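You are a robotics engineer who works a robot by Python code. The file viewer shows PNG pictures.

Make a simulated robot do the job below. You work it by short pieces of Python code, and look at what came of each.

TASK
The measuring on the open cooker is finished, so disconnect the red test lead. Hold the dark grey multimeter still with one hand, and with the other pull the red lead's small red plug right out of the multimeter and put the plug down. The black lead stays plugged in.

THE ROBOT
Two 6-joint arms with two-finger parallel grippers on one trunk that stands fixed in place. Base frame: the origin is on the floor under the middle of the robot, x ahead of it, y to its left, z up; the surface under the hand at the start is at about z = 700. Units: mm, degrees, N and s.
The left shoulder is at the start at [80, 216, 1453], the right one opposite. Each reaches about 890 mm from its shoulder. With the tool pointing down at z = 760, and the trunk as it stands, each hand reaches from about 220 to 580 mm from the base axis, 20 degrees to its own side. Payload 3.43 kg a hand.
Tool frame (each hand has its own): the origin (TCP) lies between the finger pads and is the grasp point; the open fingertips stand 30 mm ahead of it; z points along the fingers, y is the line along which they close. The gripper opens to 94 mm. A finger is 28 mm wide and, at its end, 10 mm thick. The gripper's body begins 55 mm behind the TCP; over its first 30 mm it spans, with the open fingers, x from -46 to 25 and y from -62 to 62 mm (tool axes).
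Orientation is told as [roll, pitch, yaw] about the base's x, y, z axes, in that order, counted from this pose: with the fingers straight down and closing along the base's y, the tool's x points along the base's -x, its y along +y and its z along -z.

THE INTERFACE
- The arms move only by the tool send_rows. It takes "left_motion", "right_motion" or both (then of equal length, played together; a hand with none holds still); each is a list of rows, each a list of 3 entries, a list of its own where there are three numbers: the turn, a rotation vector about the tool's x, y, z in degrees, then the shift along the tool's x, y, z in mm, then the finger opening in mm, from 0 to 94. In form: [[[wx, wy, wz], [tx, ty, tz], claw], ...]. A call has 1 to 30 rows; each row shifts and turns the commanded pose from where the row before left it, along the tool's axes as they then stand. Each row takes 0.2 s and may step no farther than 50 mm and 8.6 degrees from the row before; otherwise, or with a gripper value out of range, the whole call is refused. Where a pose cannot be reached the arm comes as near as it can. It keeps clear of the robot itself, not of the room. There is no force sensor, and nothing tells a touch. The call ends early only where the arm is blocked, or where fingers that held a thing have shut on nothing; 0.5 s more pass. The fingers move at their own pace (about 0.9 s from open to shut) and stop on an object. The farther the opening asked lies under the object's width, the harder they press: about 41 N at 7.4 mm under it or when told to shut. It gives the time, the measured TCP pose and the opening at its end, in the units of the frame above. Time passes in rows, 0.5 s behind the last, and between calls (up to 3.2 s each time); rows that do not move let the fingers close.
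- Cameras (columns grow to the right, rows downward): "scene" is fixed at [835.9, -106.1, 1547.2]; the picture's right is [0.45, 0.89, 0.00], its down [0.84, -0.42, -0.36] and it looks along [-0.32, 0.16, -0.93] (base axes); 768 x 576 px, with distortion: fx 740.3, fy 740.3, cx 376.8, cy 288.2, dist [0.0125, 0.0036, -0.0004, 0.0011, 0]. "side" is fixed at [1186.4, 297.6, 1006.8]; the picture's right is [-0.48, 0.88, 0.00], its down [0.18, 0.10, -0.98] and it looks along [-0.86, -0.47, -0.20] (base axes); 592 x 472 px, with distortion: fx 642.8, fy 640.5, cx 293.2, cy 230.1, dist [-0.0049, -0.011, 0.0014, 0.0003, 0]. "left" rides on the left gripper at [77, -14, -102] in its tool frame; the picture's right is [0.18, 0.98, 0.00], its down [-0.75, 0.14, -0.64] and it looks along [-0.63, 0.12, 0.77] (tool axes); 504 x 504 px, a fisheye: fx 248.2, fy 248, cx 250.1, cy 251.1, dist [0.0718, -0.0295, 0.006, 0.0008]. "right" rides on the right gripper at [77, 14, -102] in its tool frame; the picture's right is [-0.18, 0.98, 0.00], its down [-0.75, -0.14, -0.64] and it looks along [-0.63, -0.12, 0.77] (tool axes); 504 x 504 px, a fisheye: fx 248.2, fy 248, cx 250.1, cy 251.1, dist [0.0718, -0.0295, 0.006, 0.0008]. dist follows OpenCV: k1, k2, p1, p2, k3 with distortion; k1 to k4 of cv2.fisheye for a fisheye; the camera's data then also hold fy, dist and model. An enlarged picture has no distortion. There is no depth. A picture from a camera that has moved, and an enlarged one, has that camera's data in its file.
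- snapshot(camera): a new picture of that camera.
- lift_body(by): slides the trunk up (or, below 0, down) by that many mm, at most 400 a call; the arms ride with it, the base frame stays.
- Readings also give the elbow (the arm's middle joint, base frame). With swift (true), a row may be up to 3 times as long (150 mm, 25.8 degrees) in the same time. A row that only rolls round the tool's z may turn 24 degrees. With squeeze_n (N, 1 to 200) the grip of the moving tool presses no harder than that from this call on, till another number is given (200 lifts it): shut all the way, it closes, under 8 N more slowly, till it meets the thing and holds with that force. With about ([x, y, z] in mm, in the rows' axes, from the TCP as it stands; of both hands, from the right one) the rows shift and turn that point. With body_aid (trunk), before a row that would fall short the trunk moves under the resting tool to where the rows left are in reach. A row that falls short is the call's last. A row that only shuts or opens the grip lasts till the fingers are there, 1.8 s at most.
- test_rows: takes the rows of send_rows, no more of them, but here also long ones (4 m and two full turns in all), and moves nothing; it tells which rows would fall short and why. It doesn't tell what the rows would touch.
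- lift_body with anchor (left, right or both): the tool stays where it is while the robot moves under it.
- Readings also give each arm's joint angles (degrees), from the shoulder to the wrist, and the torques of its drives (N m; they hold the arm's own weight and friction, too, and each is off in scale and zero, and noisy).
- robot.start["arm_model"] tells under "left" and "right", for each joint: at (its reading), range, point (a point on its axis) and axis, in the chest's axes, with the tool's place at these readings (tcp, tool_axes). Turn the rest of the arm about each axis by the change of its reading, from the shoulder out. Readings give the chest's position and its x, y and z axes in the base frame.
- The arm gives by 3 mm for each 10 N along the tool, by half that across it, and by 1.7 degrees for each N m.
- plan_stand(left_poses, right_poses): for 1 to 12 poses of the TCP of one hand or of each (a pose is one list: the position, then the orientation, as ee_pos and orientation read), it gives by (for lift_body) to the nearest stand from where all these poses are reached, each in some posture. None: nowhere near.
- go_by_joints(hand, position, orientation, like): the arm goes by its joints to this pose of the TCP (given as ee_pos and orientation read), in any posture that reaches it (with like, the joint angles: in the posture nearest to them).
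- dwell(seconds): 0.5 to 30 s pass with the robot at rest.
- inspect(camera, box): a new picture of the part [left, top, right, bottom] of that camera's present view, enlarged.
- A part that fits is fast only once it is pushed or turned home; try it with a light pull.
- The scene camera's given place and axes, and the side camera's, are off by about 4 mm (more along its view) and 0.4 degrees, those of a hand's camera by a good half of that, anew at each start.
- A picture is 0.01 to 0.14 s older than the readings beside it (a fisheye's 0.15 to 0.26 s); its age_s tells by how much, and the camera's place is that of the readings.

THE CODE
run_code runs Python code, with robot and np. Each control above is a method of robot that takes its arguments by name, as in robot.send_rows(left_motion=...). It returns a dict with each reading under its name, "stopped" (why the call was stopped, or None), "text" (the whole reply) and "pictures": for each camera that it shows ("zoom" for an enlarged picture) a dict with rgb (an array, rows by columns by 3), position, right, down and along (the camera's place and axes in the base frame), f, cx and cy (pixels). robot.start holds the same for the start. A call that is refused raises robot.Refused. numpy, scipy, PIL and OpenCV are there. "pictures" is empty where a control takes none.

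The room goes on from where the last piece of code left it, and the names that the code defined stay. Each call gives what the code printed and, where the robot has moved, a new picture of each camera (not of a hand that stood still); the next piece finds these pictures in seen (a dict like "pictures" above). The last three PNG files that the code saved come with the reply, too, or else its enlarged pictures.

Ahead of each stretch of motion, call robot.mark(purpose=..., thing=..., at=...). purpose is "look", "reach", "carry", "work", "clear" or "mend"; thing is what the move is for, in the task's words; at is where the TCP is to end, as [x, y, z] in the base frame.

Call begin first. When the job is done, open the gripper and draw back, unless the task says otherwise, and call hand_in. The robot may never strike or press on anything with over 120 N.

Request:
begin()

```text
The code runs in /workdir/runs/start0.
time_s: 0.0
left_ee_pos: [541.6, 143.8, 1021.6]
left_orientation: [0.1, 0.0, 0.1]
left_opening: 94.2
left_joint angles: [-8.8, 20.8, 0.0, 94.0, 0.0, -114.8, 8.8]
left_joint torques: [0.91, 20.11, 0.2, 5.97, 0.19, 0.03, 0.03]
left_elbow: [240.7, 191.6, 1128.0]
right_ee_pos: [580.5, -292.7, 963.0]
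right_orientation: [0.0, 0.0, 0.1]
right_opening: 93.9
right_joint angles: [8.8, 25.1, 0.0, 76.7, 0.0, -101.8, -8.8]
right_joint torques: [-0.63, 16.5, -0.6, 6.53, -0.05, 0.01, -0.07]
right_elbow: [265.3, -244.0, 1140.9]
trunk travel left (down, up): [-785.0, 55.0]
chest position: [1.0, -0.9, 1453.1]
chest axes: [[1.0, -0.0002, -0.0003], [0.0002, 1.0, 0.0], [0.0003, 0.0, 1.0]]
at 0 s; pictures: scene, right, left, side
```

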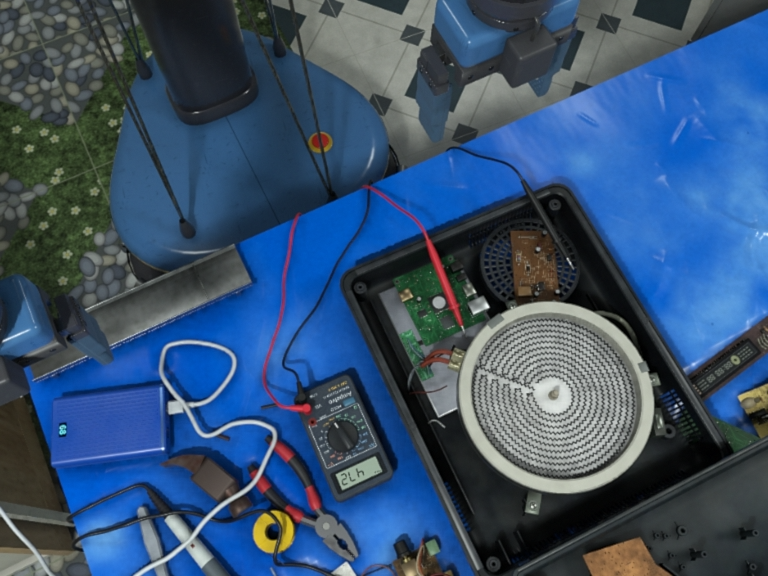

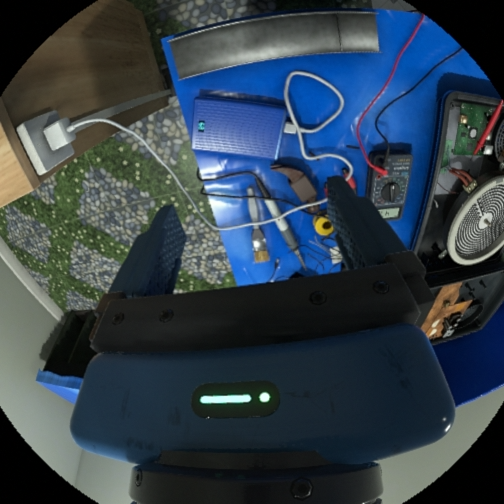

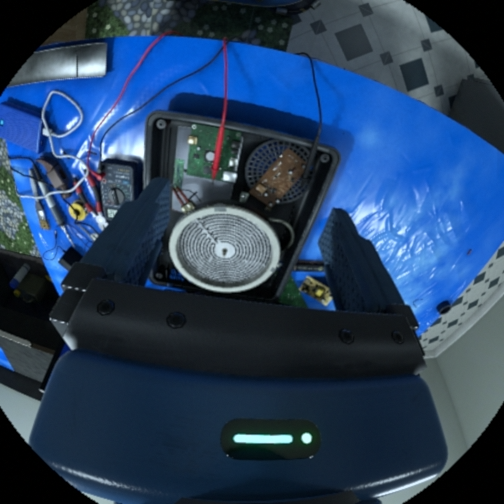

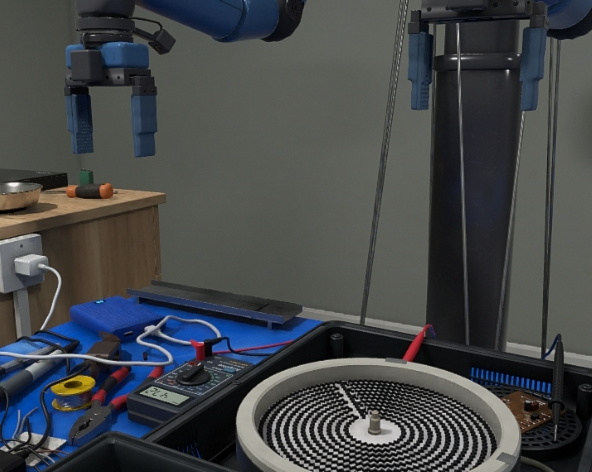

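```python
import numpy as np, cv2
from PIL import Image
print(robot.start.keys())
print(robot.start['arm_model'])
z1=robot.inspect(camera='scene',box=[250,350,410,510])
z2=robot.inspect(camera='side',box=[120,310,270,430])
z3=robot.inspect(camera='scene',box=[265,365,345,445])
for z in (z1,z2,z3):
    p=z['pictures']['zoom']
    print({k:(v if k!='rgb' else v.shape) for k,v in p.items()})
```

```text
dict_keys(['stopped', 'text', 'time_s', 'left_ee_pos', 'left_orientation', 'left_opening', 'left_joint angles', 'left_joint torques', 'left_elbow', 'right_ee_pos', 'right_orientation', 'right_opening', 'right_joint angles', 'right_joint torques', 'right_elbow', 'trunk travel left (down, up)', 'chest position', 'chest axes', 'pictures', 'arm_model'])
{'left': {'at': [-8.81, 20.83, 0.0, 94.0, 0.0, -114.83, 8.79], 'range': [[-107.0, 107.0], [-66.0, 124.0], [0.0, 0.0], [2.0, 147.0], [-164.0, 164.0], [-115.0, 115.0], [-172.0, 172.0]], 'point': [[79.6, 215.7, 102.1], [79.6, 215.7, 0.2], [117.8, 209.8, -101.4], [241.2, 190.6, -325.3], [347.7, 174.1, -316.2], [541.4, 144.1, -225.5], [541.4, 144.1, -295.5]], 'axis': [[-0.0003, 0.0, 1.0], [-0.1531, -0.9882, 0.0], [0.0, 0.0, 0.0], [-0.1531, -0.9882, 0.0], [-0.8968, 0.1389, -0.4201], [-0.1531, -0.9882, -0.0001], [-0.0002, 0.0, 1.0]], 'slides': [False, False, False, False, False, False, False], 'tcp': [541.4, 144.1, -430.5], 'tool_axes': [[-1.0, 0.0002, -0.0002], [0.0002, 1.0, 0.0], [0.0002, 0.0, -1.0]]}, 'right': {'at': [8.81, 25.07, 0.0, 76.71, -0.01, -101.78, -8.79], 'range': [[-107.0, 107.0], [-66.0, 124.0], [0.0, 0.0], [2.0, 147.0], [-164.0, 164.0], [-115.0, 115.0], [-172.0, 172.0]], 'point': [[79.6, -215.6, 102.1], [79.6, -215.6, 0.2], [125.2, -222.6, -98.2], [264.6, -244.2, -312.3], [370.4, -260.6, -327.8], [579.3, -293.0, -283.6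], [579.3, -293.0, -353.6]], 'axis': [[0.0003, 0.0, -1.0], [-0.1531, -0.9882, 0.0], [0.0, 0.0, 0.0], [-0.1531, -0.9882, 0.0], [0.9673, -0.1499, 0.2044], [-0.1531, -0.9882, 0.0001], [0.0004, -0.0001, -1.0]], 'slides': [False, False, False, False, False, False, False], 'tcp': [579.3, -293.0, -488.6], 'tool_axes': [[-1.0, 0.0002, -0.0004], [0.0002, 1.0, -0.0001], [0.0004, -0.0001, -1.0]]}}
{'position': array([ 835.9, -106.1, 1547.2]), 'right': array([0.4479, 0.8941, 0.    ]), 'down': array([ 0.8351, -0.4184, -0.3572]), 'along': array([-0.3194,  0.16  , -0.934 ]), 'f': 2667.4, 'cx': 552.6, 'cy': -222.7, 'age_s': 0.035, 'rgb': (576, 768, 3)}
{'position': array([1186.4,  297.6, 1006.8]), 'right': array([-0.4804,  0.8771,  0.    ]), 'down': array([ 0.1786,  0.0978, -0.979 ]), 'along': array([-0.8587, -0.4703, -0.2037]), 'f': 2536.0, 'cx': 683.6, 'cy': -315.7, 'age_s': 0.046, 'rgb': (476, 592, 3)}
{'position': array([ 835.9, -106.1, 1547.2]), 'right': array([0.4479, 0.8941, 0.    ]), 'down': array([ 0.8351, -0.4184, -0.3572]), 'along': array([-0.3194,  0.16  , -0.934 ]), 'f': 5334.9, 'cx': 901.3, 'cy': -553.7, 'age_s': 0.035, 'rgb': (576, 768, 3)}
at 0 s; pictures: 002_zoom.png, 003_zoom.png, 004_zoom.png
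```

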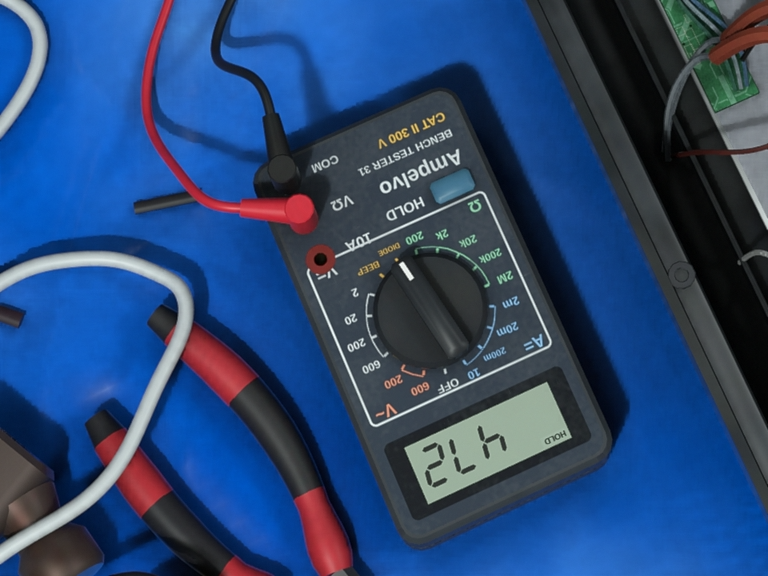

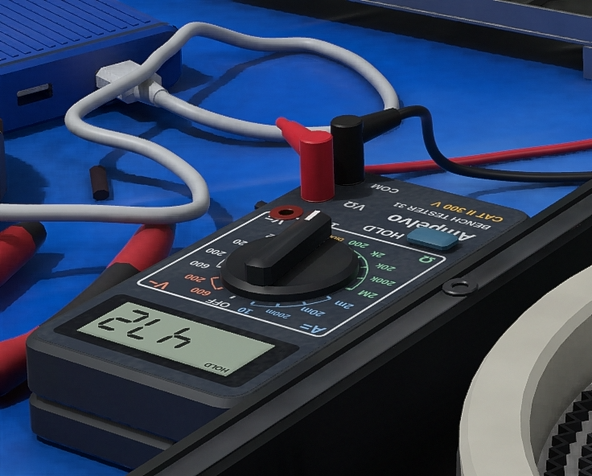

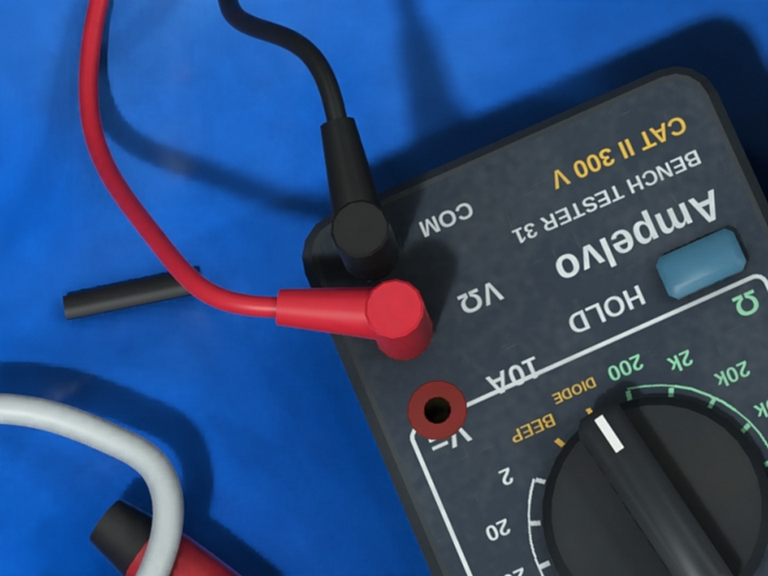

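```python
Z1=z1['pictures']['zoom'];Z2=z2['pictures']['zoom'];Z3=z3['pictures']['zoom']
def ray(p,u,v):
    if 'dist' in p and p.get('dist') is not None:
        K=np.array([[p['f'],0,p['cx']],[0,p.get('fy',p['f']),p['cy']],[0,0,1]],float)
        pts=np.array([[[u,v]]],float)
        if 'fish' in str(p.get('model')):
            x,y=cv2.fisheye.undistortPoints(pts,K,np.array(p['dist'],float))[0,0]
        else:
            x,y=cv2.undistortPoints(pts,K,np.array(p['dist'],float))[0,0]
    else:
        x=(u-p['cx'])/p['f'];y=(v-p['cy'])/p['f']
    d=np.array(p['right'])*x+np.array(p['down'])*y+np.array(p['along'])
    return np.array(p['position'],float),d/np.linalg.norm(d)
def proj(p,X):
    X=np.atleast_2d(np.array(X,float))-p['position']
    c=np.stack([X@p['right'],X@p['down'],X@p['along']],1)
    if 'dist' in p and p.get('dist') is not None:
        K=np.array([[p['f'],0,p['cx']],[0,p.get('fy',p['f']),p['cy']],[0,0,1]],float)
        if 'fish' in str(p.get('model')):
            return cv2.fisheye.projectPoints(c[None],np.zeros(3),np.zeros(3),K,np.array(p['dist'],float))[0].reshape(-1,2)
        return cv2.projectPoints(c,np.zeros(3),np.zeros(3),K,np.array(p['dist'],float))[0].reshape(-1,2)
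    return np.stack([c[:,0]/c[:,2]*p['f']+p['cx'],c[:,1]/c[:,2]*p['f']+p['cy']],1)
def onz(p,u,v,z):
    o,d=ray(p,u,v);return o+d*(z-o[2])/d[2]
def tri(*obs):
    A=np.zeros((3,3));b=np.zeros(3);rs=[]
    for p,u,v in obs:
        o,d=ray(p,u,v);M=np.eye(3)-np.outer(d,d);A+=M;b+=M@o;rs.append((o,M))
    X=np.linalg.solve(A,b)
    return X.round(1),[round(float(np.linalg.norm(M@(X-o))),1) for o,M in rs]
Z4=robot.inspect(camera='side',box=[165,325,245,389])['pictures']['zoom']
Z5=robot.inspect(camera='right',box=[340,130,440,230])['pictures']['zoom']
Z6=robot.inspect(camera='left',box=[70,135,170,235])['pictures']['zoom']
print('red top',tri((Z3,394,305),(Z2,317,137)))
print('black top',tri((Z3,360,229),(Z2,347,120)))
print('10A',tri((Z3,437,409),(Z2,286,212)))
print('hold',tri((Z1,452,185),(Z2,433,235)))
print('lcd TL',tri((Z1,405,447),(Z2,127,302)))
print('lcd TR',tri((Z1,546,382),(Z2,276,346)))
print('lcd BR',tri((Z1,571,437),(Z2,229,377)))
print('lcd BL',tri((Z1,429,504),(Z2,77,330)))
print('knob mark',tri((Z1,405,270),(Z2,313,215)))
S=robot.start['pictures']
print({k:v for k,v in S['right'].items() if k!='rgb'})
```

```text
red top (array([ 654.6, -103.5,  743.4]), [4.8, 4.8])
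black top (array([ 641.6, -103.1,  743.9]), [4.5, 4.5])
10A (array([ 668.5, -104.1,  726.4]), [4.8, 4.8])
hold (array([666.1, -57.9, 728.7]), [4.5, 4.5])
lcd TL (array([ 731.5, -105.2,  726.1]), [5.0, 5.0])
lcd TR (array([732.7, -58.4, 725.8]), [4.4, 4.4])
lcd BR (array([750.6, -58.8, 725.5]), [4.2, 4.2])
lcd BL (array([ 749.6, -105.8,  726. ]), [4.7, 4.7])
knob mark (array([685. , -82.6, 736.4]), [4.6, 4.6])
{'position': array([ 503.5, -279. , 1066.5]), 'right': array([1.845e-01, 9.828e-01, 7.000e-04]), 'down': array([ 0.7536, -0.1419,  0.6419]), 'along': array([ 0.6309, -0.1179, -0.7668]), 'f': 248.2, 'cx': 250.1, 'cy': 251.1, 'fy': 248.0, 'dist': array([ 0.0718, -0.0295,  0.006 ,  0.0008]), 'model': 'fisheye', 'age_s': 0.231}
at 0 s; pictures: 005_zoom.png, 006_zoom.png, 007_zoom.png
```

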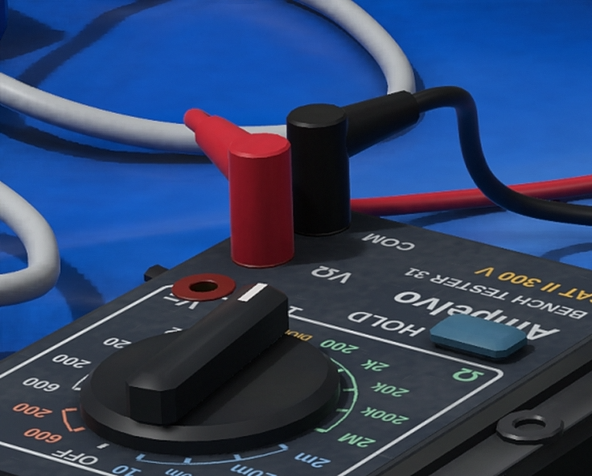

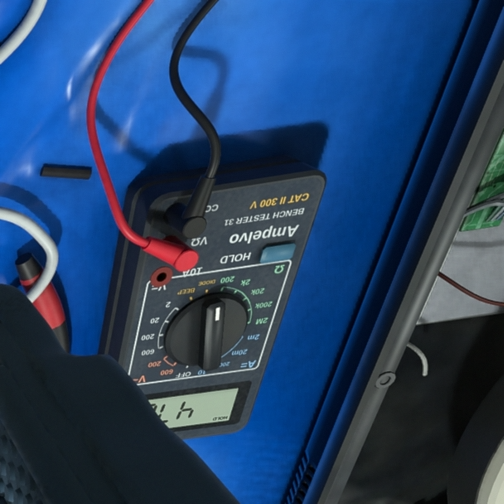

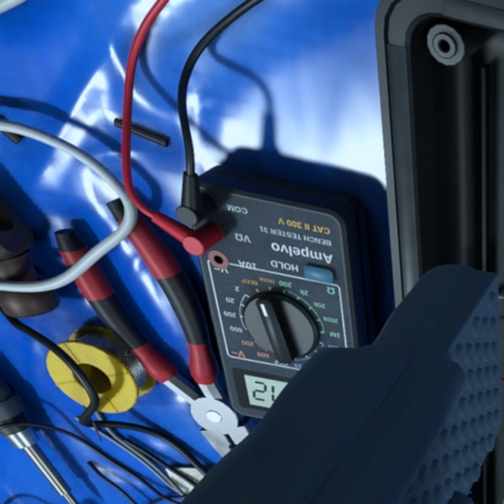

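```python
obs={'red top':[(Z3,394,305),(Z4,260,145),(Z5,188,259),(Z6,194,245)],
'black top':[(Z3,360,229),(Z4,317,115),(Z5,194,228),(Z6,186,214)],
'10A':[(Z3,437,409),(Z4,204,286),(Z5,162,276),(Z6,218,260)],
'hold':[(Z1,452,185),(Z4,478,332),(Z5,279,253),(Z6,319,273)],
'mark':[(Z1,405,270),(Z4,253,292),(Z5,218,313),(Z6,264,311)]}
for k,o in obs.items():
    print(k,tri(*o),' hands',tri(o[2],o[3]),' sc+hands',tri(o[0],o[2],o[3]))
    X=tri(*o)[0]
    print('   ',[onz(p,u,v,X[2]).round(1) for p,u,v in o])
```

```text
red top (array([ 656.5, -104.3,  744.6]), [6.5, 3.4, 2.3, 1.6])  hands (array([ 658.3, -105.9,  743.6]), [0.4, 0.4])  sc+hands (array([ 655.3, -103.5,  747.2]), [4.6, 4.2, 1.5])
    [array([651.7, -99.9, 744.6]), array([ 661.7, -104.2,  744.6]), array([ 657.4, -106.5,  744.6]), array([ 658.2, -105.4,  744.6])]
black top (array([ 643.3, -104.3,  744.6]), [6.4, 3.0, 2.9, 1.0])  hands (array([ 645.1, -106.1,  743.4]), [0.4, 0.4])  sc+hands (array([ 642.3, -103.6,  746.9]), [4.8, 4.5, 0.7])
    [array([638.7, -99.7, 744.6]), array([ 648.1, -103.9,  744.6]), array([ 644.9, -106.7,  744.6]), array([ 644.1, -105.3,  744.6])]
10A (array([ 670.3, -105. ,  728. ]), [6.4, 3.3, 2.2, 1.9])  hands (array([ 672.1, -106.6,  727.2]), [0.6, 0.6])  sc+hands (array([ 669. , -104.3,  731. ]), [4.6, 4.2, 1.6])
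    [array([ 665.5, -100.6,  728. ]), array([ 675.7, -104.3,  728. ]), array([ 671.1, -107.2,  728. ]), array([ 672.3, -106.3,  728. ])]
hold (array([668. , -58.8, 729.4]), [6.3, 3.0, 2.6, 1.4])  hands (array([670.1, -60.2, 727.9]), [0.2, 0.2])  sc+hands (array([666.9, -58.2, 731.6]), [4.7, 4.2, 1.3])
    [array([663.3, -54.5, 729.4]), array([672.5, -58.9, 729.4]), array([669.1, -61.3, 729.4]), array([669.5, -59.5, 729.4])]
mark (array([687.2, -83.3, 738.1]), [6.4, 3.2, 2.2, 2.3])  hands (array([689.2, -84.8, 737.1]), [1.0, 1.0])  sc+hands (array([685.8, -82.7, 740.9]), [4.5, 4.2, 2.1])
    [array([682.2, -79.2, 738.1]), array([692.6, -82.5, 738.1]), array([687.6, -85.7, 738.1]), array([689.8, -84.5, 738.1])]
at 0 s; pictures: none, as the robot has not moved
```

```python
F1=robot.inspect(camera='side',box=[30,0,230,170])['pictures']['zoom']
F2=robot.inspect(camera='scene',box=[400,0,600,150])['pictures']['zoom']
F3=robot.inspect(camera='scene',box=[0,265,160,405])['pictures']['zoom']
```

```text
at 0 s; pictures: 008_zoom.png, 009_zoom.png, 010_zoom.png
```

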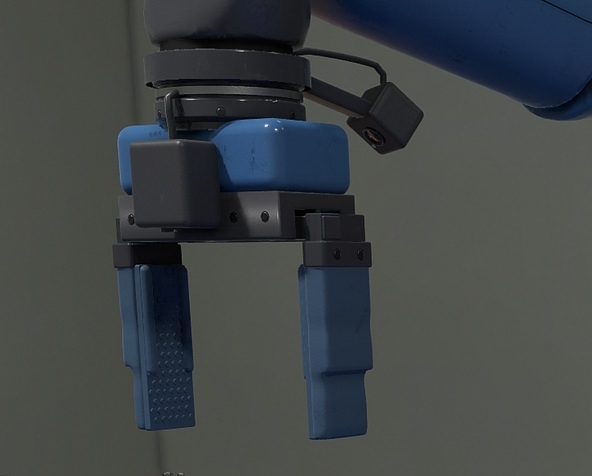

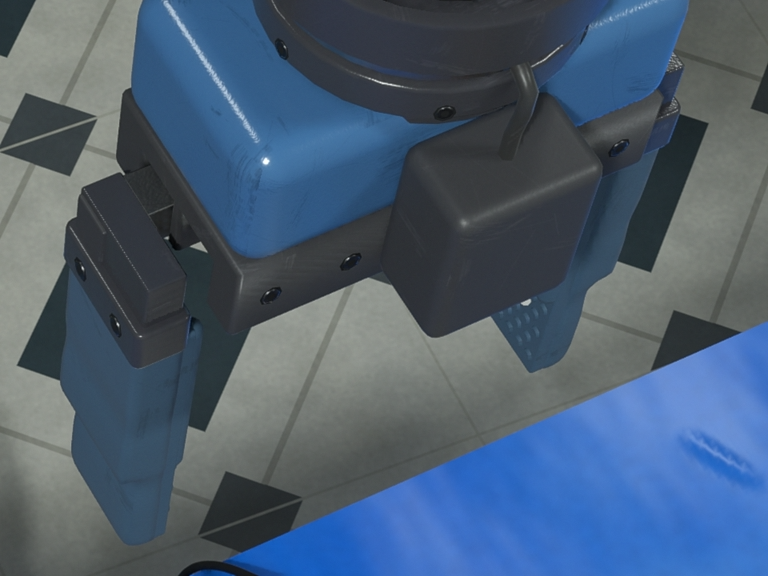

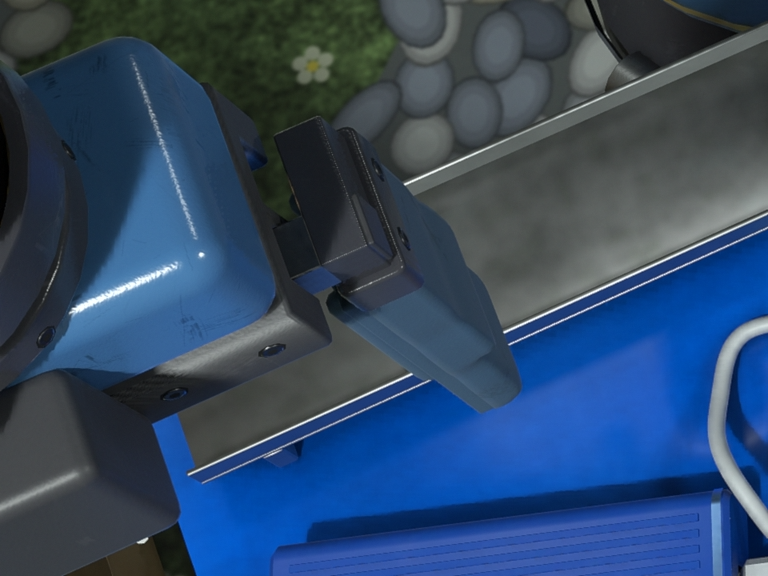

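```python
from scipy.spatial.transform import Rotation as Rot
R0=np.diag([-1.,1,-1])
def Rof(rpy): return Rot.from_euler('xyz',rpy,degrees=True).as_matrix()@R0
def rpyof(R): return Rot.from_matrix(R@R0.T).as_euler('xyz',degrees=True)
def boxlines(lo,hi):
    c=np.array([[x,y,z] for x in (lo[0],hi[0]) for y in (lo[1],hi[1]) for z in (lo[2],hi[2])],float)
    return [(c[i],c[j]) for i in range(8) for j in range(i+1,8) if bin(i^j).count('1')==1]
def draw(p,lines,col=(255,255,0),img=None):
    img=np.ascontiguousarray(p['rgb'].copy()) if img is None else img
    for a,b in lines:
        q=proj(p,np.linspace(a,b,8))
        cv2.polylines(img,[(q*16).astype(np.int32)],False,col,1,cv2.LINE_AA,4)
    return img
def fingerlines(pos,R,op,w=12):
    L=boxlines([-w,op/2,5],[w,op/2+10,30])+boxlines([-w,-op/2-10,5],[w,-op/2,30])
    return [(pos+R@a,pos+R@b) for a,b in L]
st=robot.start
F4=robot.inspect(camera='side',box=[60,85,165,165])['pictures']['zoom']
F5=robot.inspect(camera='right',box=[100,130,420,330])['pictures']['zoom']
pr=np.array(st['right_ee_pos']);Rr=Rof(st['right_orientation'])
def gam(im,g=0.6): return (255*(im/255.)**g).astype(np.uint8)
Image.fromarray(draw(F4,fingerlines(pr,Rr,94),img=gam(F4['rgb']))).save('a.png')
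Image.fromarray(draw(F5,fingerlines(pr,Rr,94),img=gam(F5['rgb']))).resize((1008,1008)).save('b.png')
# rectified map
M=robot.inspect(camera='scene',box=[150,230,560,570])['pictures']['zoom']
def rect(p,z,off=(0,0,0),xr=(520,820),yr=(-230,90),s=3,step=20):
    xs=np.arange(xr[0],xr[1],1/s);ys=np.arange(yr[0],yr[1],1/s)
    X,Y=np.meshgrid(xs,ys,indexing='ij')
    P=np.stack([X.ravel(),Y.ravel(),np.full(X.size,z)],1)+np.array(off)
    q=proj(p,P).astype(np.float32).reshape(len(xs),len(ys),2)
    im=cv2.remap(p['rgb'],q[...,0],q[...,1],cv2.INTER_CUBIC)
    ov=im.copy()
    for x in range(int(np.ceil(xr[0]/step)*step),xr[1],step):
        cv2.line(ov,(0,int((x-xr[0])*s)),(len(ys),int((x-xr[0])*s)),(255,255,255),1)
    for y in range(int(np.ceil(yr[0]/step)*step),yr[1],step):
        cv2.line(ov,(int((y-yr[0])*s),0),(int((y-yr[0])*s),len(xs)),(255,255,255),1)
    im=cv2.addWeighted(im,.75,ov,.25,0)
    for x in range(int(np.ceil(xr[0]/step)*step),xr[1],step): cv2.putText(im,str(x),(0,int((x-xr[0])*s)),0,.4,(255,255,0),1)
    for y in range(int(np.ceil(yr[0]/step)*step),yr[1],step): cv2.putText(im,str(y),(int((y-yr[0])*s),12),0,.4,(255,255,0),1)
    return im
SO=np.array([-6.6,5.9,0])
Image.fromarray(rect(M,726.5,SO)).save('c.png')
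```

```text
at 0 s; pictures: a.png, b.png, c.png
```

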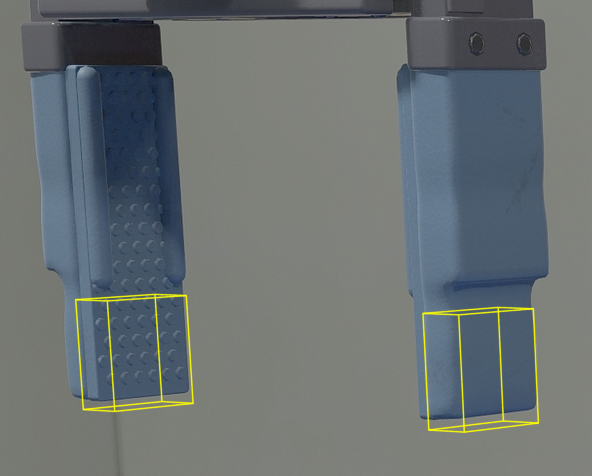

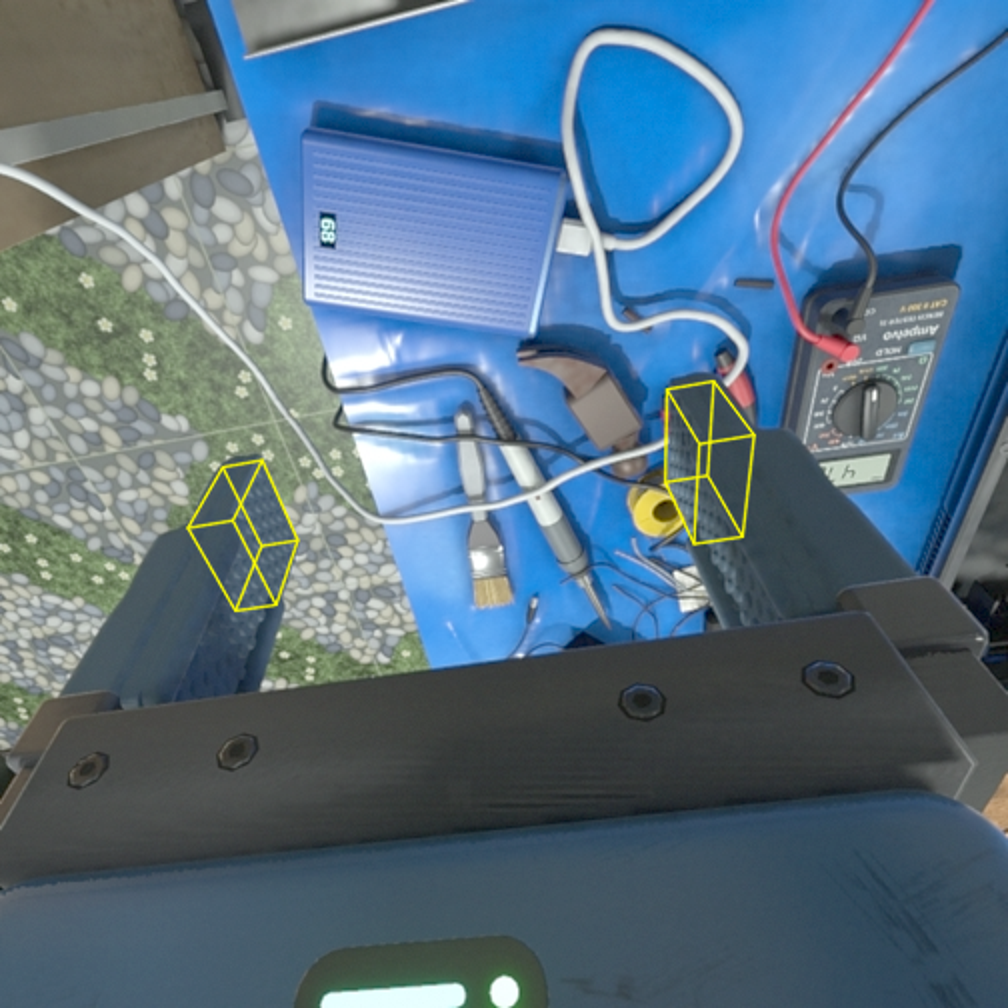

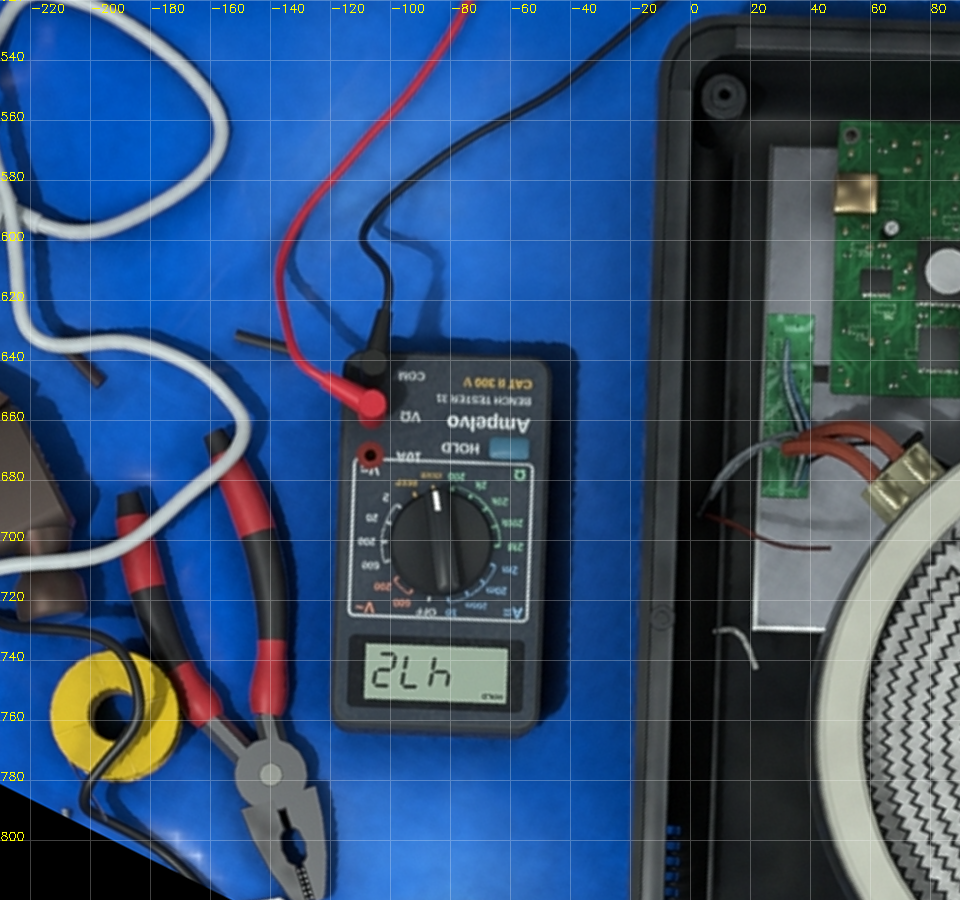

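```python
print('rim boss',tri((Z1,681,274),(Z4,529,423),(Z5,386,379)))
G1=robot.inspect(camera='side',box=[130,290,450,472])['pictures']['zoom']
G2=robot.inspect(camera='left',box=[90,85,270,265])['pictures']['zoom']
G3=robot.inspect(camera='right',box=[360,70,504,250])['pictures']['zoom']
print('relief end',tri((Z5,146,243),(Z6,155,220)))
print('black relief end',tri((Z5,209,177),(Z6,190,174)))
print('scrap',tri((Z5,42,171),(Z6,116,122)),tri((Z5,90,173),(Z6,167,141)))
for n,(u,v) in dict(red=(394,305),rel=(277,307),blk=(360,229),brel=(338,121)).items(): print(n,(onz(Z3,u,v,743.6 if 'rel' not in n else 739.5)-SO).round(1))
```

```text
rim boss (array([726. , -10.7, 749.4]), [5.6, 3.2, 2.4])
relief end (array([ 650.5, -122. ,  740.3]), [0.9, 0.9])
black relief end (array([ 627.9, -102.3,  739.5]), [0.0, 0.0])
scrap (array([ 626.1, -152.5,  701.8]), [0.4, 0.4]) (array([ 630.8, -132.1,  701.4]), [0.5, 0.5])
red [ 658.1 -105.8  743.6]
rel [ 649.4 -121.9  739.5]
blk [ 645.1 -105.6  743.6]
brel [ 627.1 -101.5  739.5]
at 0 s; pictures: 014_zoom.png, 015_zoom.png, 016_zoom.png
```

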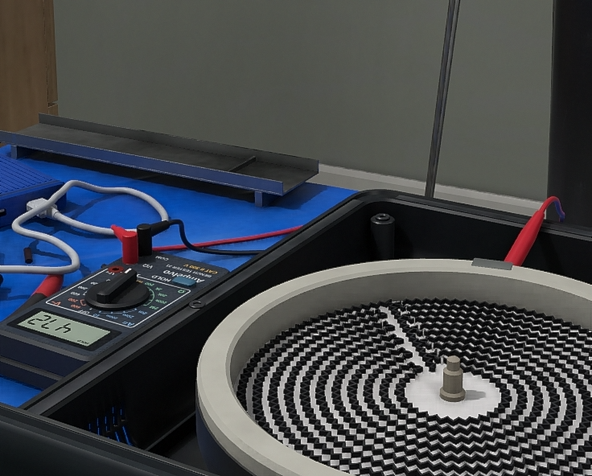

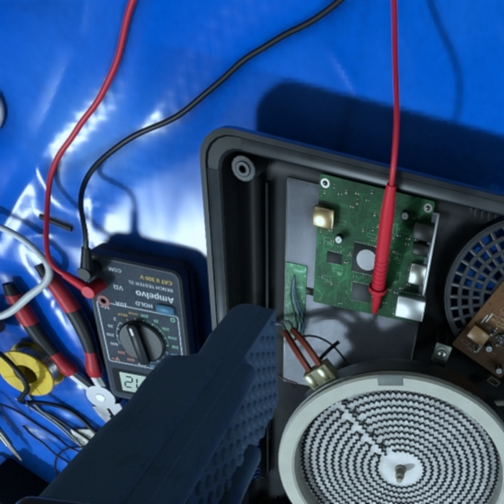

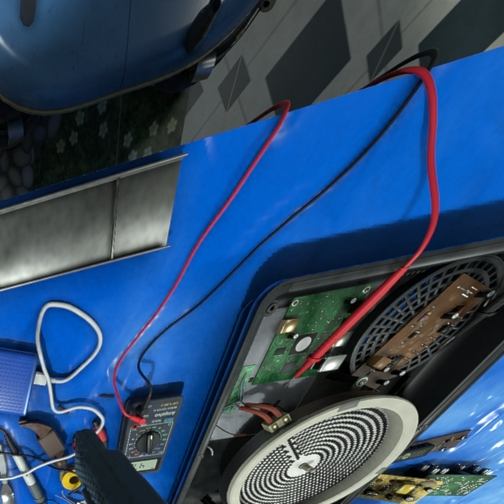

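```python
def gboxes(op,hand):
    s=1 if hand=='right' else -1
    h=op/2
    B={'tip+':([-12.3,h,1],[12.3,h+10,30]),'tip-':([-12.3,-h-10,1],[12.3,-h,30]),
       'fin+':([-14,h,-55],[14,h+17,1]),'fin-':([-14,-h-17,-55],[14,-h,1]),
       'body':([-25,-50,-106],[25,50,-55]),'bump':([-46,-18,-98],[-25,18,-60]),
       'wrist':([-37,-37,-240],[37,37,-106]),
       'cam':([62,s*14-19,-131],[102,s*14+22,-93]),'stalk':([30,s*8-12,-142],[85,s*8+12,-108])}
    if s<0: B['cam']=([62,-14-22,-131],[102,-14+19,-93])
    return B
def glines(pos,R,op,hand):
    L=[]
    for lo,hi in gboxes(op,hand).values(): L+=boxlines(lo,hi)
    return [(pos+R@a,pos+R@b) for a,b in L]
pl=np.array(st['left_ee_pos']);Rl=Rof(st['left_orientation'])
Image.fromarray(draw(F1,glines(pr+[0,-1,2.5],Rr,94,'right'),img=gam(F1['rgb']))).resize((1184,952)).save('a.png')
Image.fromarray(draw(F2,glines(pl+[-5,4,0],Rl,94,'left'),img=gam(F2['rgb']))).save('b.png')
```

```text
at 0 s; pictures: a.png, b.png
```

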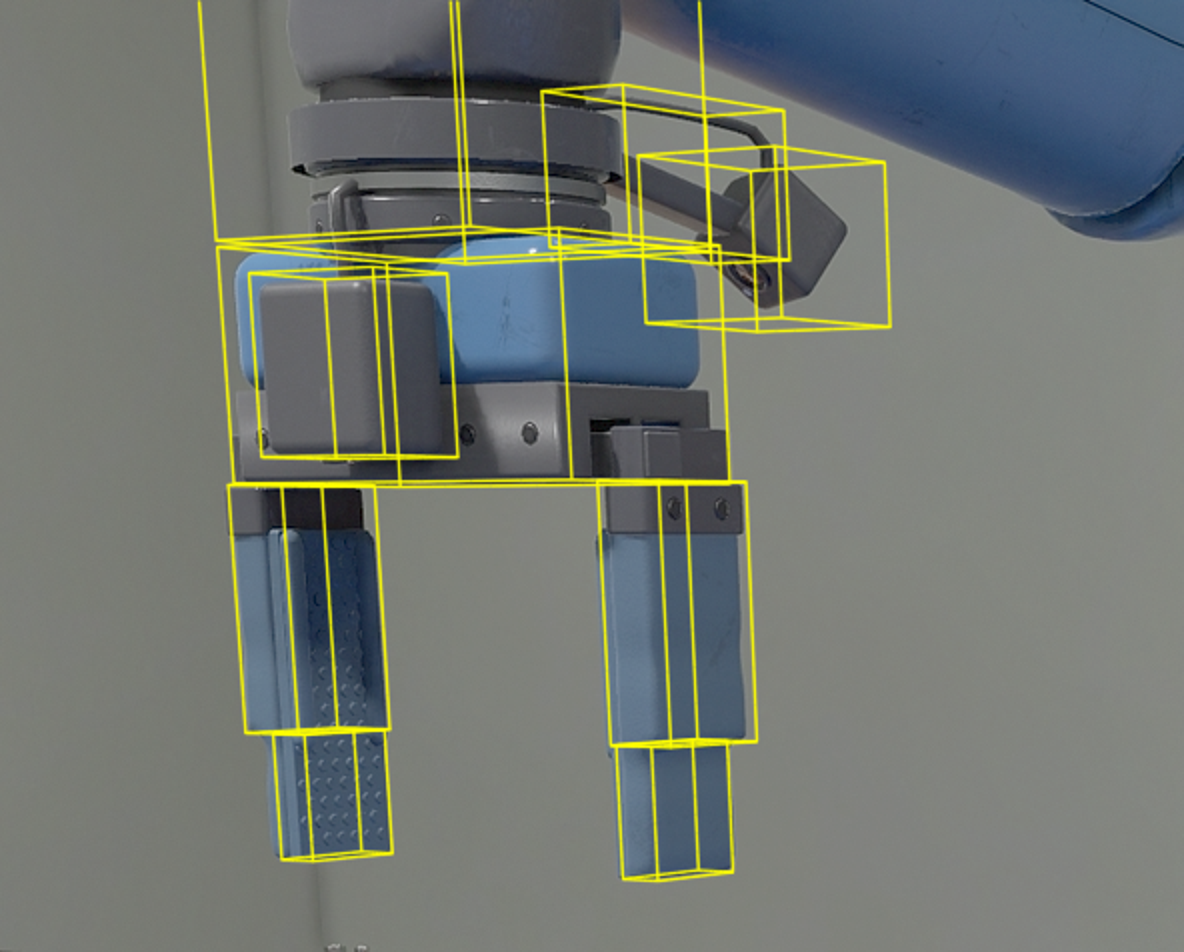

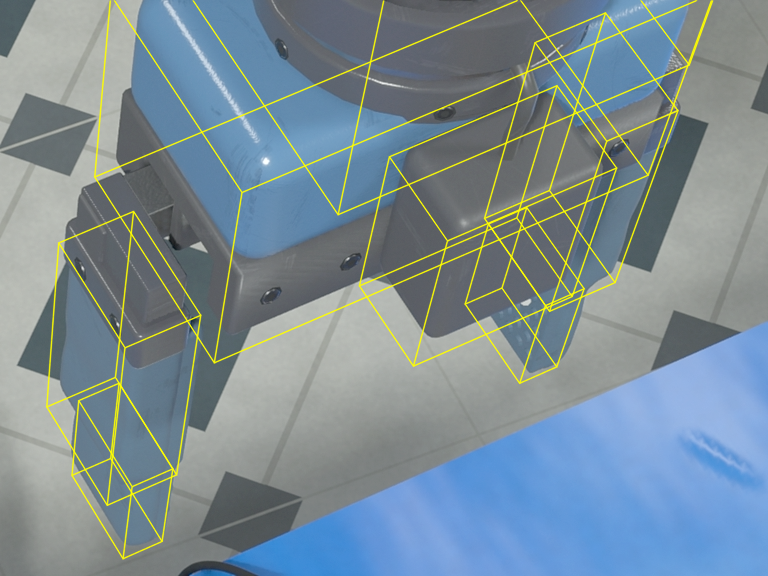

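```python
RED=np.array([658.3,-105.9,743.6]);BLK=np.array([645.1,-105.7,743.6]);FACE=726.2
def surf(lo,hi,st=3.):
    g=[np.linspace(l,h,max(2,int((h-l)/st)+1)) for l,h in zip(lo,hi)]
    P=np.stack(np.meshgrid(*g,indexing='ij'),-1).reshape(-1,3)
    m=np.any(np.isclose(P,lo)|np.isclose(P,hi),1);return P[m]
def gpts(op,hand):
    D={k:surf(lo,hi,2 if 'tip' in k else 5) for k,(lo,hi) in gboxes(op,hand).items()}
    w=D['wrist'];r=np.hypot(w[:,0],w[:,1]);w[:,:2]*=(np.minimum(r,38)/np.maximum(r,1e-6))[:,None]
    return D
def sdbox(P,lo,hi):
    c=(np.array(lo)+hi)/2;q=np.abs(P-c)-(np.array(hi)-lo)/2
    return np.linalg.norm(np.maximum(q,0),axis=1)+np.minimum(q.max(1),0)
def sdgrip(P,pos,R,op,hand):
    Q=(P-pos)@R;out={}
    for k,(lo,hi) in gboxes(op,hand).items():
        if k=='wrist':
            q=np.stack([np.hypot(Q[:,0],Q[:,1])-38,np.abs(Q[:,2]+173)-67],1)
            out[k]=(np.linalg.norm(np.maximum(q,0),axis=1)+np.minimum(q.max(1),0)).min()
        else: out[k]=sdbox(Q,lo,hi).min()
    return out
def rpose(yaw,e=3.,tipz=730):
    R=Rof([0,0,yaw]);p=RED-R[:,0]*(12.3-e);p[2]=tipz+30;return p,R
LP=gpts(0,'left')
def lpose(az,th,c,roll=0):
    # az: where the hand stands as seen from the tip; c: middle of the lower tip edge
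    R=Rof([0,-th,az-180])@Rot.from_euler('z',roll,degrees=True).as_matrix()
    p=np.array([c[0],c[1],FACE])-R@np.array([-12.3,0,30]);return p,R
env={'cooker':([525,-14,700],[900,300,750]),'hold':([665.5,-67.5,720],[674,-53,729]),'black':([622,-111,725],[650,-98,744]),'knob':([683,-102,720],[720,-65,737])}
def evalp(az,th,c,yaw=45,op=18,roll=0):
    p,R=lpose(az,th,c,roll);pr_,Rr_=rpose(yaw)
    W={k:v@R.T+p for k,v in LP.items()}
    tips=np.vstack([W[k] for k in W if k[:3] in('tip','fin')]);rest=np.vstack([W[k] for k in W if k[:3] not in('tip','fin')])
    d1=min(sdgrip(tips,pr_,Rr_,op,'right').values())
    d2=min(min((v,k) for k,v in sdgrip(rest,pr_+[0,0,dz],Rr_,op,'right').items()) for dz in(0,25,50,80))
    A=np.vstack([tips,rest])
    return round(d1,1),(round(d2[0],1),d2[1]),{k:round(sdbox(A,*b).min(),1) for k,b in env.items()}
np.set_printoptions(legacy='1.25',suppress=True,precision=2)
for az in (110,125,140,155,170):
    for th in (42,47,52):
        print(az,th,evalp(az,th,(647,-64)))
```

```text
110 42 (17.3, (18.7, 'body'), {'cooker': -8.9, 'hold': 9.1, 'black': 30.6, 'knob': 27.0})
110 47 (17.3, (26.5, 'body'), {'cooker': -23.5, 'hold': 9.1, 'black': 30.6, 'knob': 27.0})
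110 52 (17.3, (34.3, 'body'), {'cooker': -24.8, 'hold': 9.1, 'black': 30.6, 'knob': 27.0})
125 42 (18.7, (20.9, 'body'), {'cooker': -8.9, 'hold': 10.3, 'black': 28.3, 'knob': 28.6})
125 47 (18.7, (28.7, 'body'), {'cooker': -23.5, 'hold': 10.3, 'black': 28.3, 'knob': 28.6})
125 52 (18.7, (36.5, 'body'), {'cooker': -24.2, 'hold': 10.3, 'black': 28.3, 'knob': 28.6})
140 42 (18.1, (21.1, 'body'), {'cooker': -2.2, 'hold': 12.1, 'black': 26.3, 'knob': 30.8})
140 47 (18.1, (28.9, 'body'), {'cooker': -7.0, 'hold': 12.1, 'black': 26.3, 'knob': 30.8})
140 52 (18.1, (36.7, 'body'), {'cooker': -11.2, 'hold': 12.1, 'black': 26.3, 'knob': 30.8})
155 42 (15.7, (14.5, 'body'), {'cooker': 9.9, 'hold': 14.3, 'black': 24.9, 'knob': 33.3})
155 47 (15.7, (21.9, 'body'), {'cooker': 6.6, 'hold': 14.3, 'black': 24.9, 'knob': 33.3})
155 52 (15.7, (29.4, 'body'), {'cooker': -0.9, 'hold': 14.3, 'black': 24.9, 'knob': 33.3})
170 42 (13.4, (6.1, 'body'), {'cooker': 14.4, 'hold': 16.8, 'black': 21.0, 'knob': 35.6})
170 47 (13.4, (12.8, 'body'), {'cooker': 6.9, 'hold': 16.8, 'black': 21.0, 'knob': 35.6})
170 52 (13.4, (20.6, 'body'), {'cooker': -0.9, 'hold': 16.8, 'black': 21.1, 'knob': 35.6})
at 0 s; pictures: none, as the robot has not moved
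```

```python
def lpose(az,th,c,roll=0):
    R=Rof([0,-th,az-180])@Rot.from_euler('z',roll,degrees=True).as_matrix()
    sx=12.3 if R[2,0]<0 else -12.3
    p=np.array([c[0],c[1],FACE])-R@np.array([sx,0,30]);return p,R
for az in (135,145,155,165):
    for th in (40,44,48,52):
        print(az,th,evalp(az,th,(646,-66)))
for c in [(644,-66),(644,-68),(644,-64),(646,-62),(648,-62)]:
    print(c,[evalp(155,46,c,yaw,op)[0] for yaw,op in((45,18),(45,16),(40,18),(45,9))])
```

```text
135 40 (-0.9, (0.1, 'body'), {'cooker': 12.8, 'hold': 7.7, 'black': 11.8, 'knob': 17.3})
135 44 (0.2, (7.5, 'body'), {'cooker': 2.4, 'hold': 8.4, 'black': 12.5, 'knob': 18.5})
135 48 (1.5, (14.8, 'body'), {'cooker': -8.2, 'hold': 9.0, 'black': 13.3, 'knob': 19.8})
135 52 (2.8, (21.9, 'body'), {'cooker': -16.9, 'hold': 9.6, 'black': 14.3, 'knob': 21.0})
145 40 (-2.4, (-3.2, 'body'), {'cooker': 12.8, 'hold': 7.9, 'black': 14.2, 'knob': 16.6})
145 44 (-1.3, (4.1, 'body'), {'cooker': 2.4, 'hold': 8.7, 'black': 14.5, 'knob': 17.9})
145 48 (-0.0, (11.2, 'body'), {'cooker': -2.6, 'hold': 9.5, 'black': 14.9, 'knob': 19.3})
145 52 (1.3, (18.3, 'body'), {'cooker': -6.8, 'hold': 10.1, 'black': 15.4, 'knob': 20.7})
155 40 (-3.2, (-6.9, 'body'), {'cooker': 16.7, 'hold': 8.3, 'black': 17.3, 'knob': 16.5})
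155 44 (-2.1, (0.1, 'body'), {'cooker': 11.2, 'hold': 9.3, 'black': 17.3, 'knob': 17.9})
155 48 (-1.0, (6.9, 'body'), {'cooker': 5.9, 'hold': 10.1, 'black': 17.3, 'knob': 19.4})
155 52 (0.3, (13.7, 'body'), {'cooker': 1.3, 'hold': 10.9, 'black': 17.5, 'knob': 21.0})
165 40 (-2.0, (-10.7, 'body'), {'cooker': 25.2, 'hold': 9.0, 'black': 19.9, 'knob': 17.4})
165 44 (-1.9, (-4.3, 'body'), {'cooker': 20.9, 'hold': 10.0, 'black': 19.9, 'knob': 18.9})
165 48 (-1.3, (2.0, 'body'), {'cooker': 17.3, 'hold': 11.0, 'black': 19.9, 'knob': 20.4})
165 52 (-0.2, (8.2, 'body'), {'cooker': 15.1, 'hold': 11.8, 'black': 19.9, 'knob': 22.1})
(644, -66) [-0.2, 0.8, 1.0, 4.3]
(644, -68) [-1.6, -0.6, -0.5, 2.9]
(644, -64) [1.3, 2.3, 2.6, 5.8]
(646, -62) [1.3, 2.3, 2.8, 5.8]
(648, -62) [-0.2, 0.8, 1.5, 4.3]
at 0 s; pictures: none, as the robot has not moved
```

```python
def row(p0,Ra,p1,Rb,op):
    return [Rot.from_matrix(Ra.T@Rb).as_rotvec(degrees=True).tolist(),(Ra.T@(np.array(p1)-p0)).tolist(),float(op)]
def test(az,th,c,yaw=45,op=18,drop=260,roll=0):
    p,R=lpose(az,th,c,roll);q,Q=rpose(yaw);up=np.array([0,0,drop])
    L=[row(pl,Rl,p+up,R,0)]+[[[0,0,0],[0,0,0],0]]*7
    Rt=[row(pr,Rr,q+up+[0,-100,60],Q,op),row(q+up+[0,-100,60],Q,q+up+[0,0,60],Q,op)]+[[[0,0,0],[0,0,10],op]]*6
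    return robot.test_rows(left_motion=L,right_motion=Rt)['text']
print(test(160,52,(645,-62)))
p,R=lpose(160,52,(645,-62));q,Q=rpose(45)
print(robot.plan_stand(left_poses=[list(p)+list(rpyof(R))],right_poses=[list(q)+list(rpyof(Q))])['text'])
```

```text
every row is in reach
by: -300.0
at 0 s; pictures: scene, side
```

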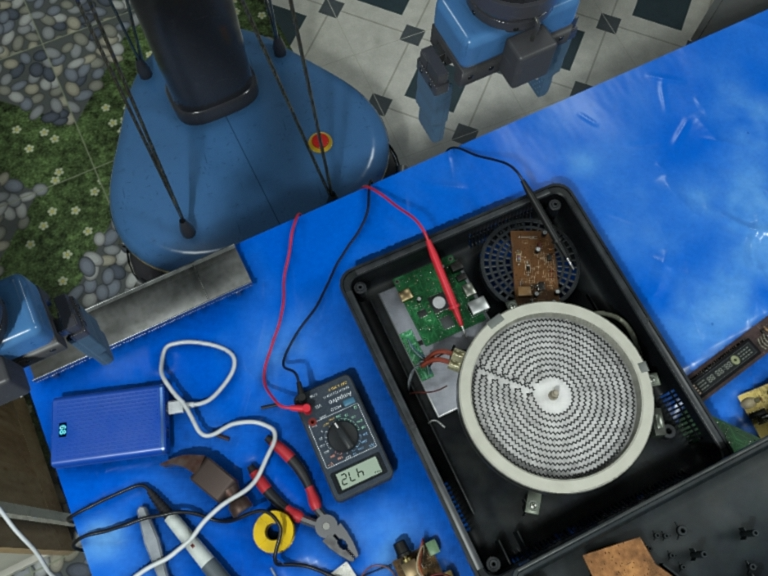

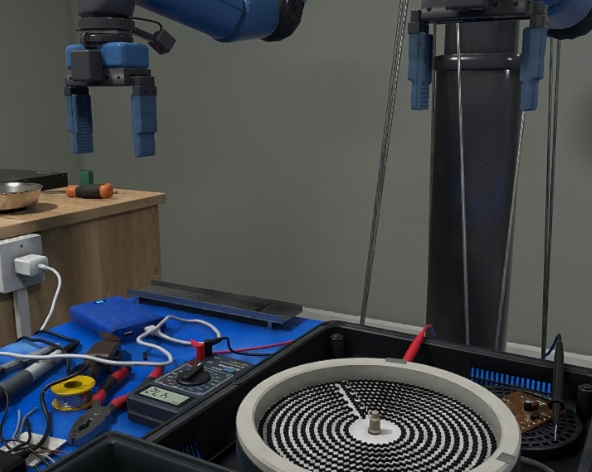

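```python
for c in [(645,-66),(645,-70),(650,-80),(660,-100)]:
    print(c,test(160,52,c))
from scipy.optimize import least_squares
AM=robot.start['arm_model']
def fk(hand,q):
    m=AM[hand];R=np.eye(3);t=np.zeros(3);pts=[]
    for i in range(7):
        a=np.array(m['axis'][i]);p=np.array(m['point'][i]);pts.append(R@p+t)
        if not a.any(): continue
        Ri=Rot.from_rotvec(a/np.linalg.norm(a)*np.radians(q[i]-m['at'][i])).as_matrix()
        t=t+R@(p-Ri@p);R=R@Ri
    return R@np.array(m['tcp'])+t,R@np.array(m['tool_axes']).T,np.array(pts)
def ik(hand,p,R,drop,q0=None):
    m=AM[hand];idx=[0,1,3,4,5,6];ch=np.array([1,-.5,1452-drop])
    rg=np.array(m['range'])[idx];q0=np.clip(np.array(m['at'] if q0 is None else q0)[idx],rg[:,0]+1,rg[:,1]-1)
    def full(x): q=np.zeros(7);q[idx]=x;return q
    def f(x):
        t,Q,_=fk(hand,full(x));return np.r_[t+ch-p,Rot.from_matrix(Q.T@R).as_rotvec()*200]
    s=least_squares(f,q0,bounds=(rg[:,0],rg[:,1]));return full(s.x).round(1),round(np.linalg.norm(s.fun),1),(fk(hand,full(s.x))[2]+ch)[[3,5]].round()
for drop in (200,220,250,300):
    print(drop,'R',ik('right',*rpose(45),drop)[:2],'L',ik('left',*lpose(160,52,(645,-62)),drop)[:2],'far',ik('left',*lpose(110,40,(730,-80)),drop)[:2])
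```

```text
(645, -66) every row is in reach
(645, -70) every row is in reach
(650, -80) every row is in reach
(660, -100) every row is in reach
200 R (array([-11.3,  44.6,   0. ,  42. ,  -0. , -86.7, -33.7]), 0.0) L (array([-28.6,  15.8,   0. ,  74.9, -10.6, -39.5,  13.5]), 0.0) far (array([-15.7,  55.2,   0. ,  12.5,  42.2, -47.2, -77. ]), 19.8)
220 R (array([-11.3,  43.8,   0. ,  47.2,  -0. , -91. , -33.7]), 0.0) L (array([-28.6,  15.6,   0. ,  78.8,  -9.9, -43.1,  12.5]), 0.0) far (array([-15.4,  56.8,   0. ,  12.5,  41.6, -49.7, -76. ]), 12.1)
250 R (array([-11.3,  43.4,   0. ,  53.3,  -0. , -96.7, -33.7]), 0.0) L (array([-28.6,  15.6,   0. ,  84.1,  -9. , -48.4,  11.3]), 0.0) far (array([-15.1,  59.3,   0. ,  12.5,  40.6, -53.5, -74.3]), 1.5)
300 R (array([ -11.3,   44.3,    0. ,   60.7,   -0. , -105. ,  -33.7]), 0.0) L (array([-28.6,  16.7,   0. ,  91.7,  -8. , -56.9,   9.7]), 0.0) far (array([-15.1,  51. ,   0. ,  38.6,  34.6, -68. , -61.9]), 0.0)
at 0 s; pictures: scene, side
```

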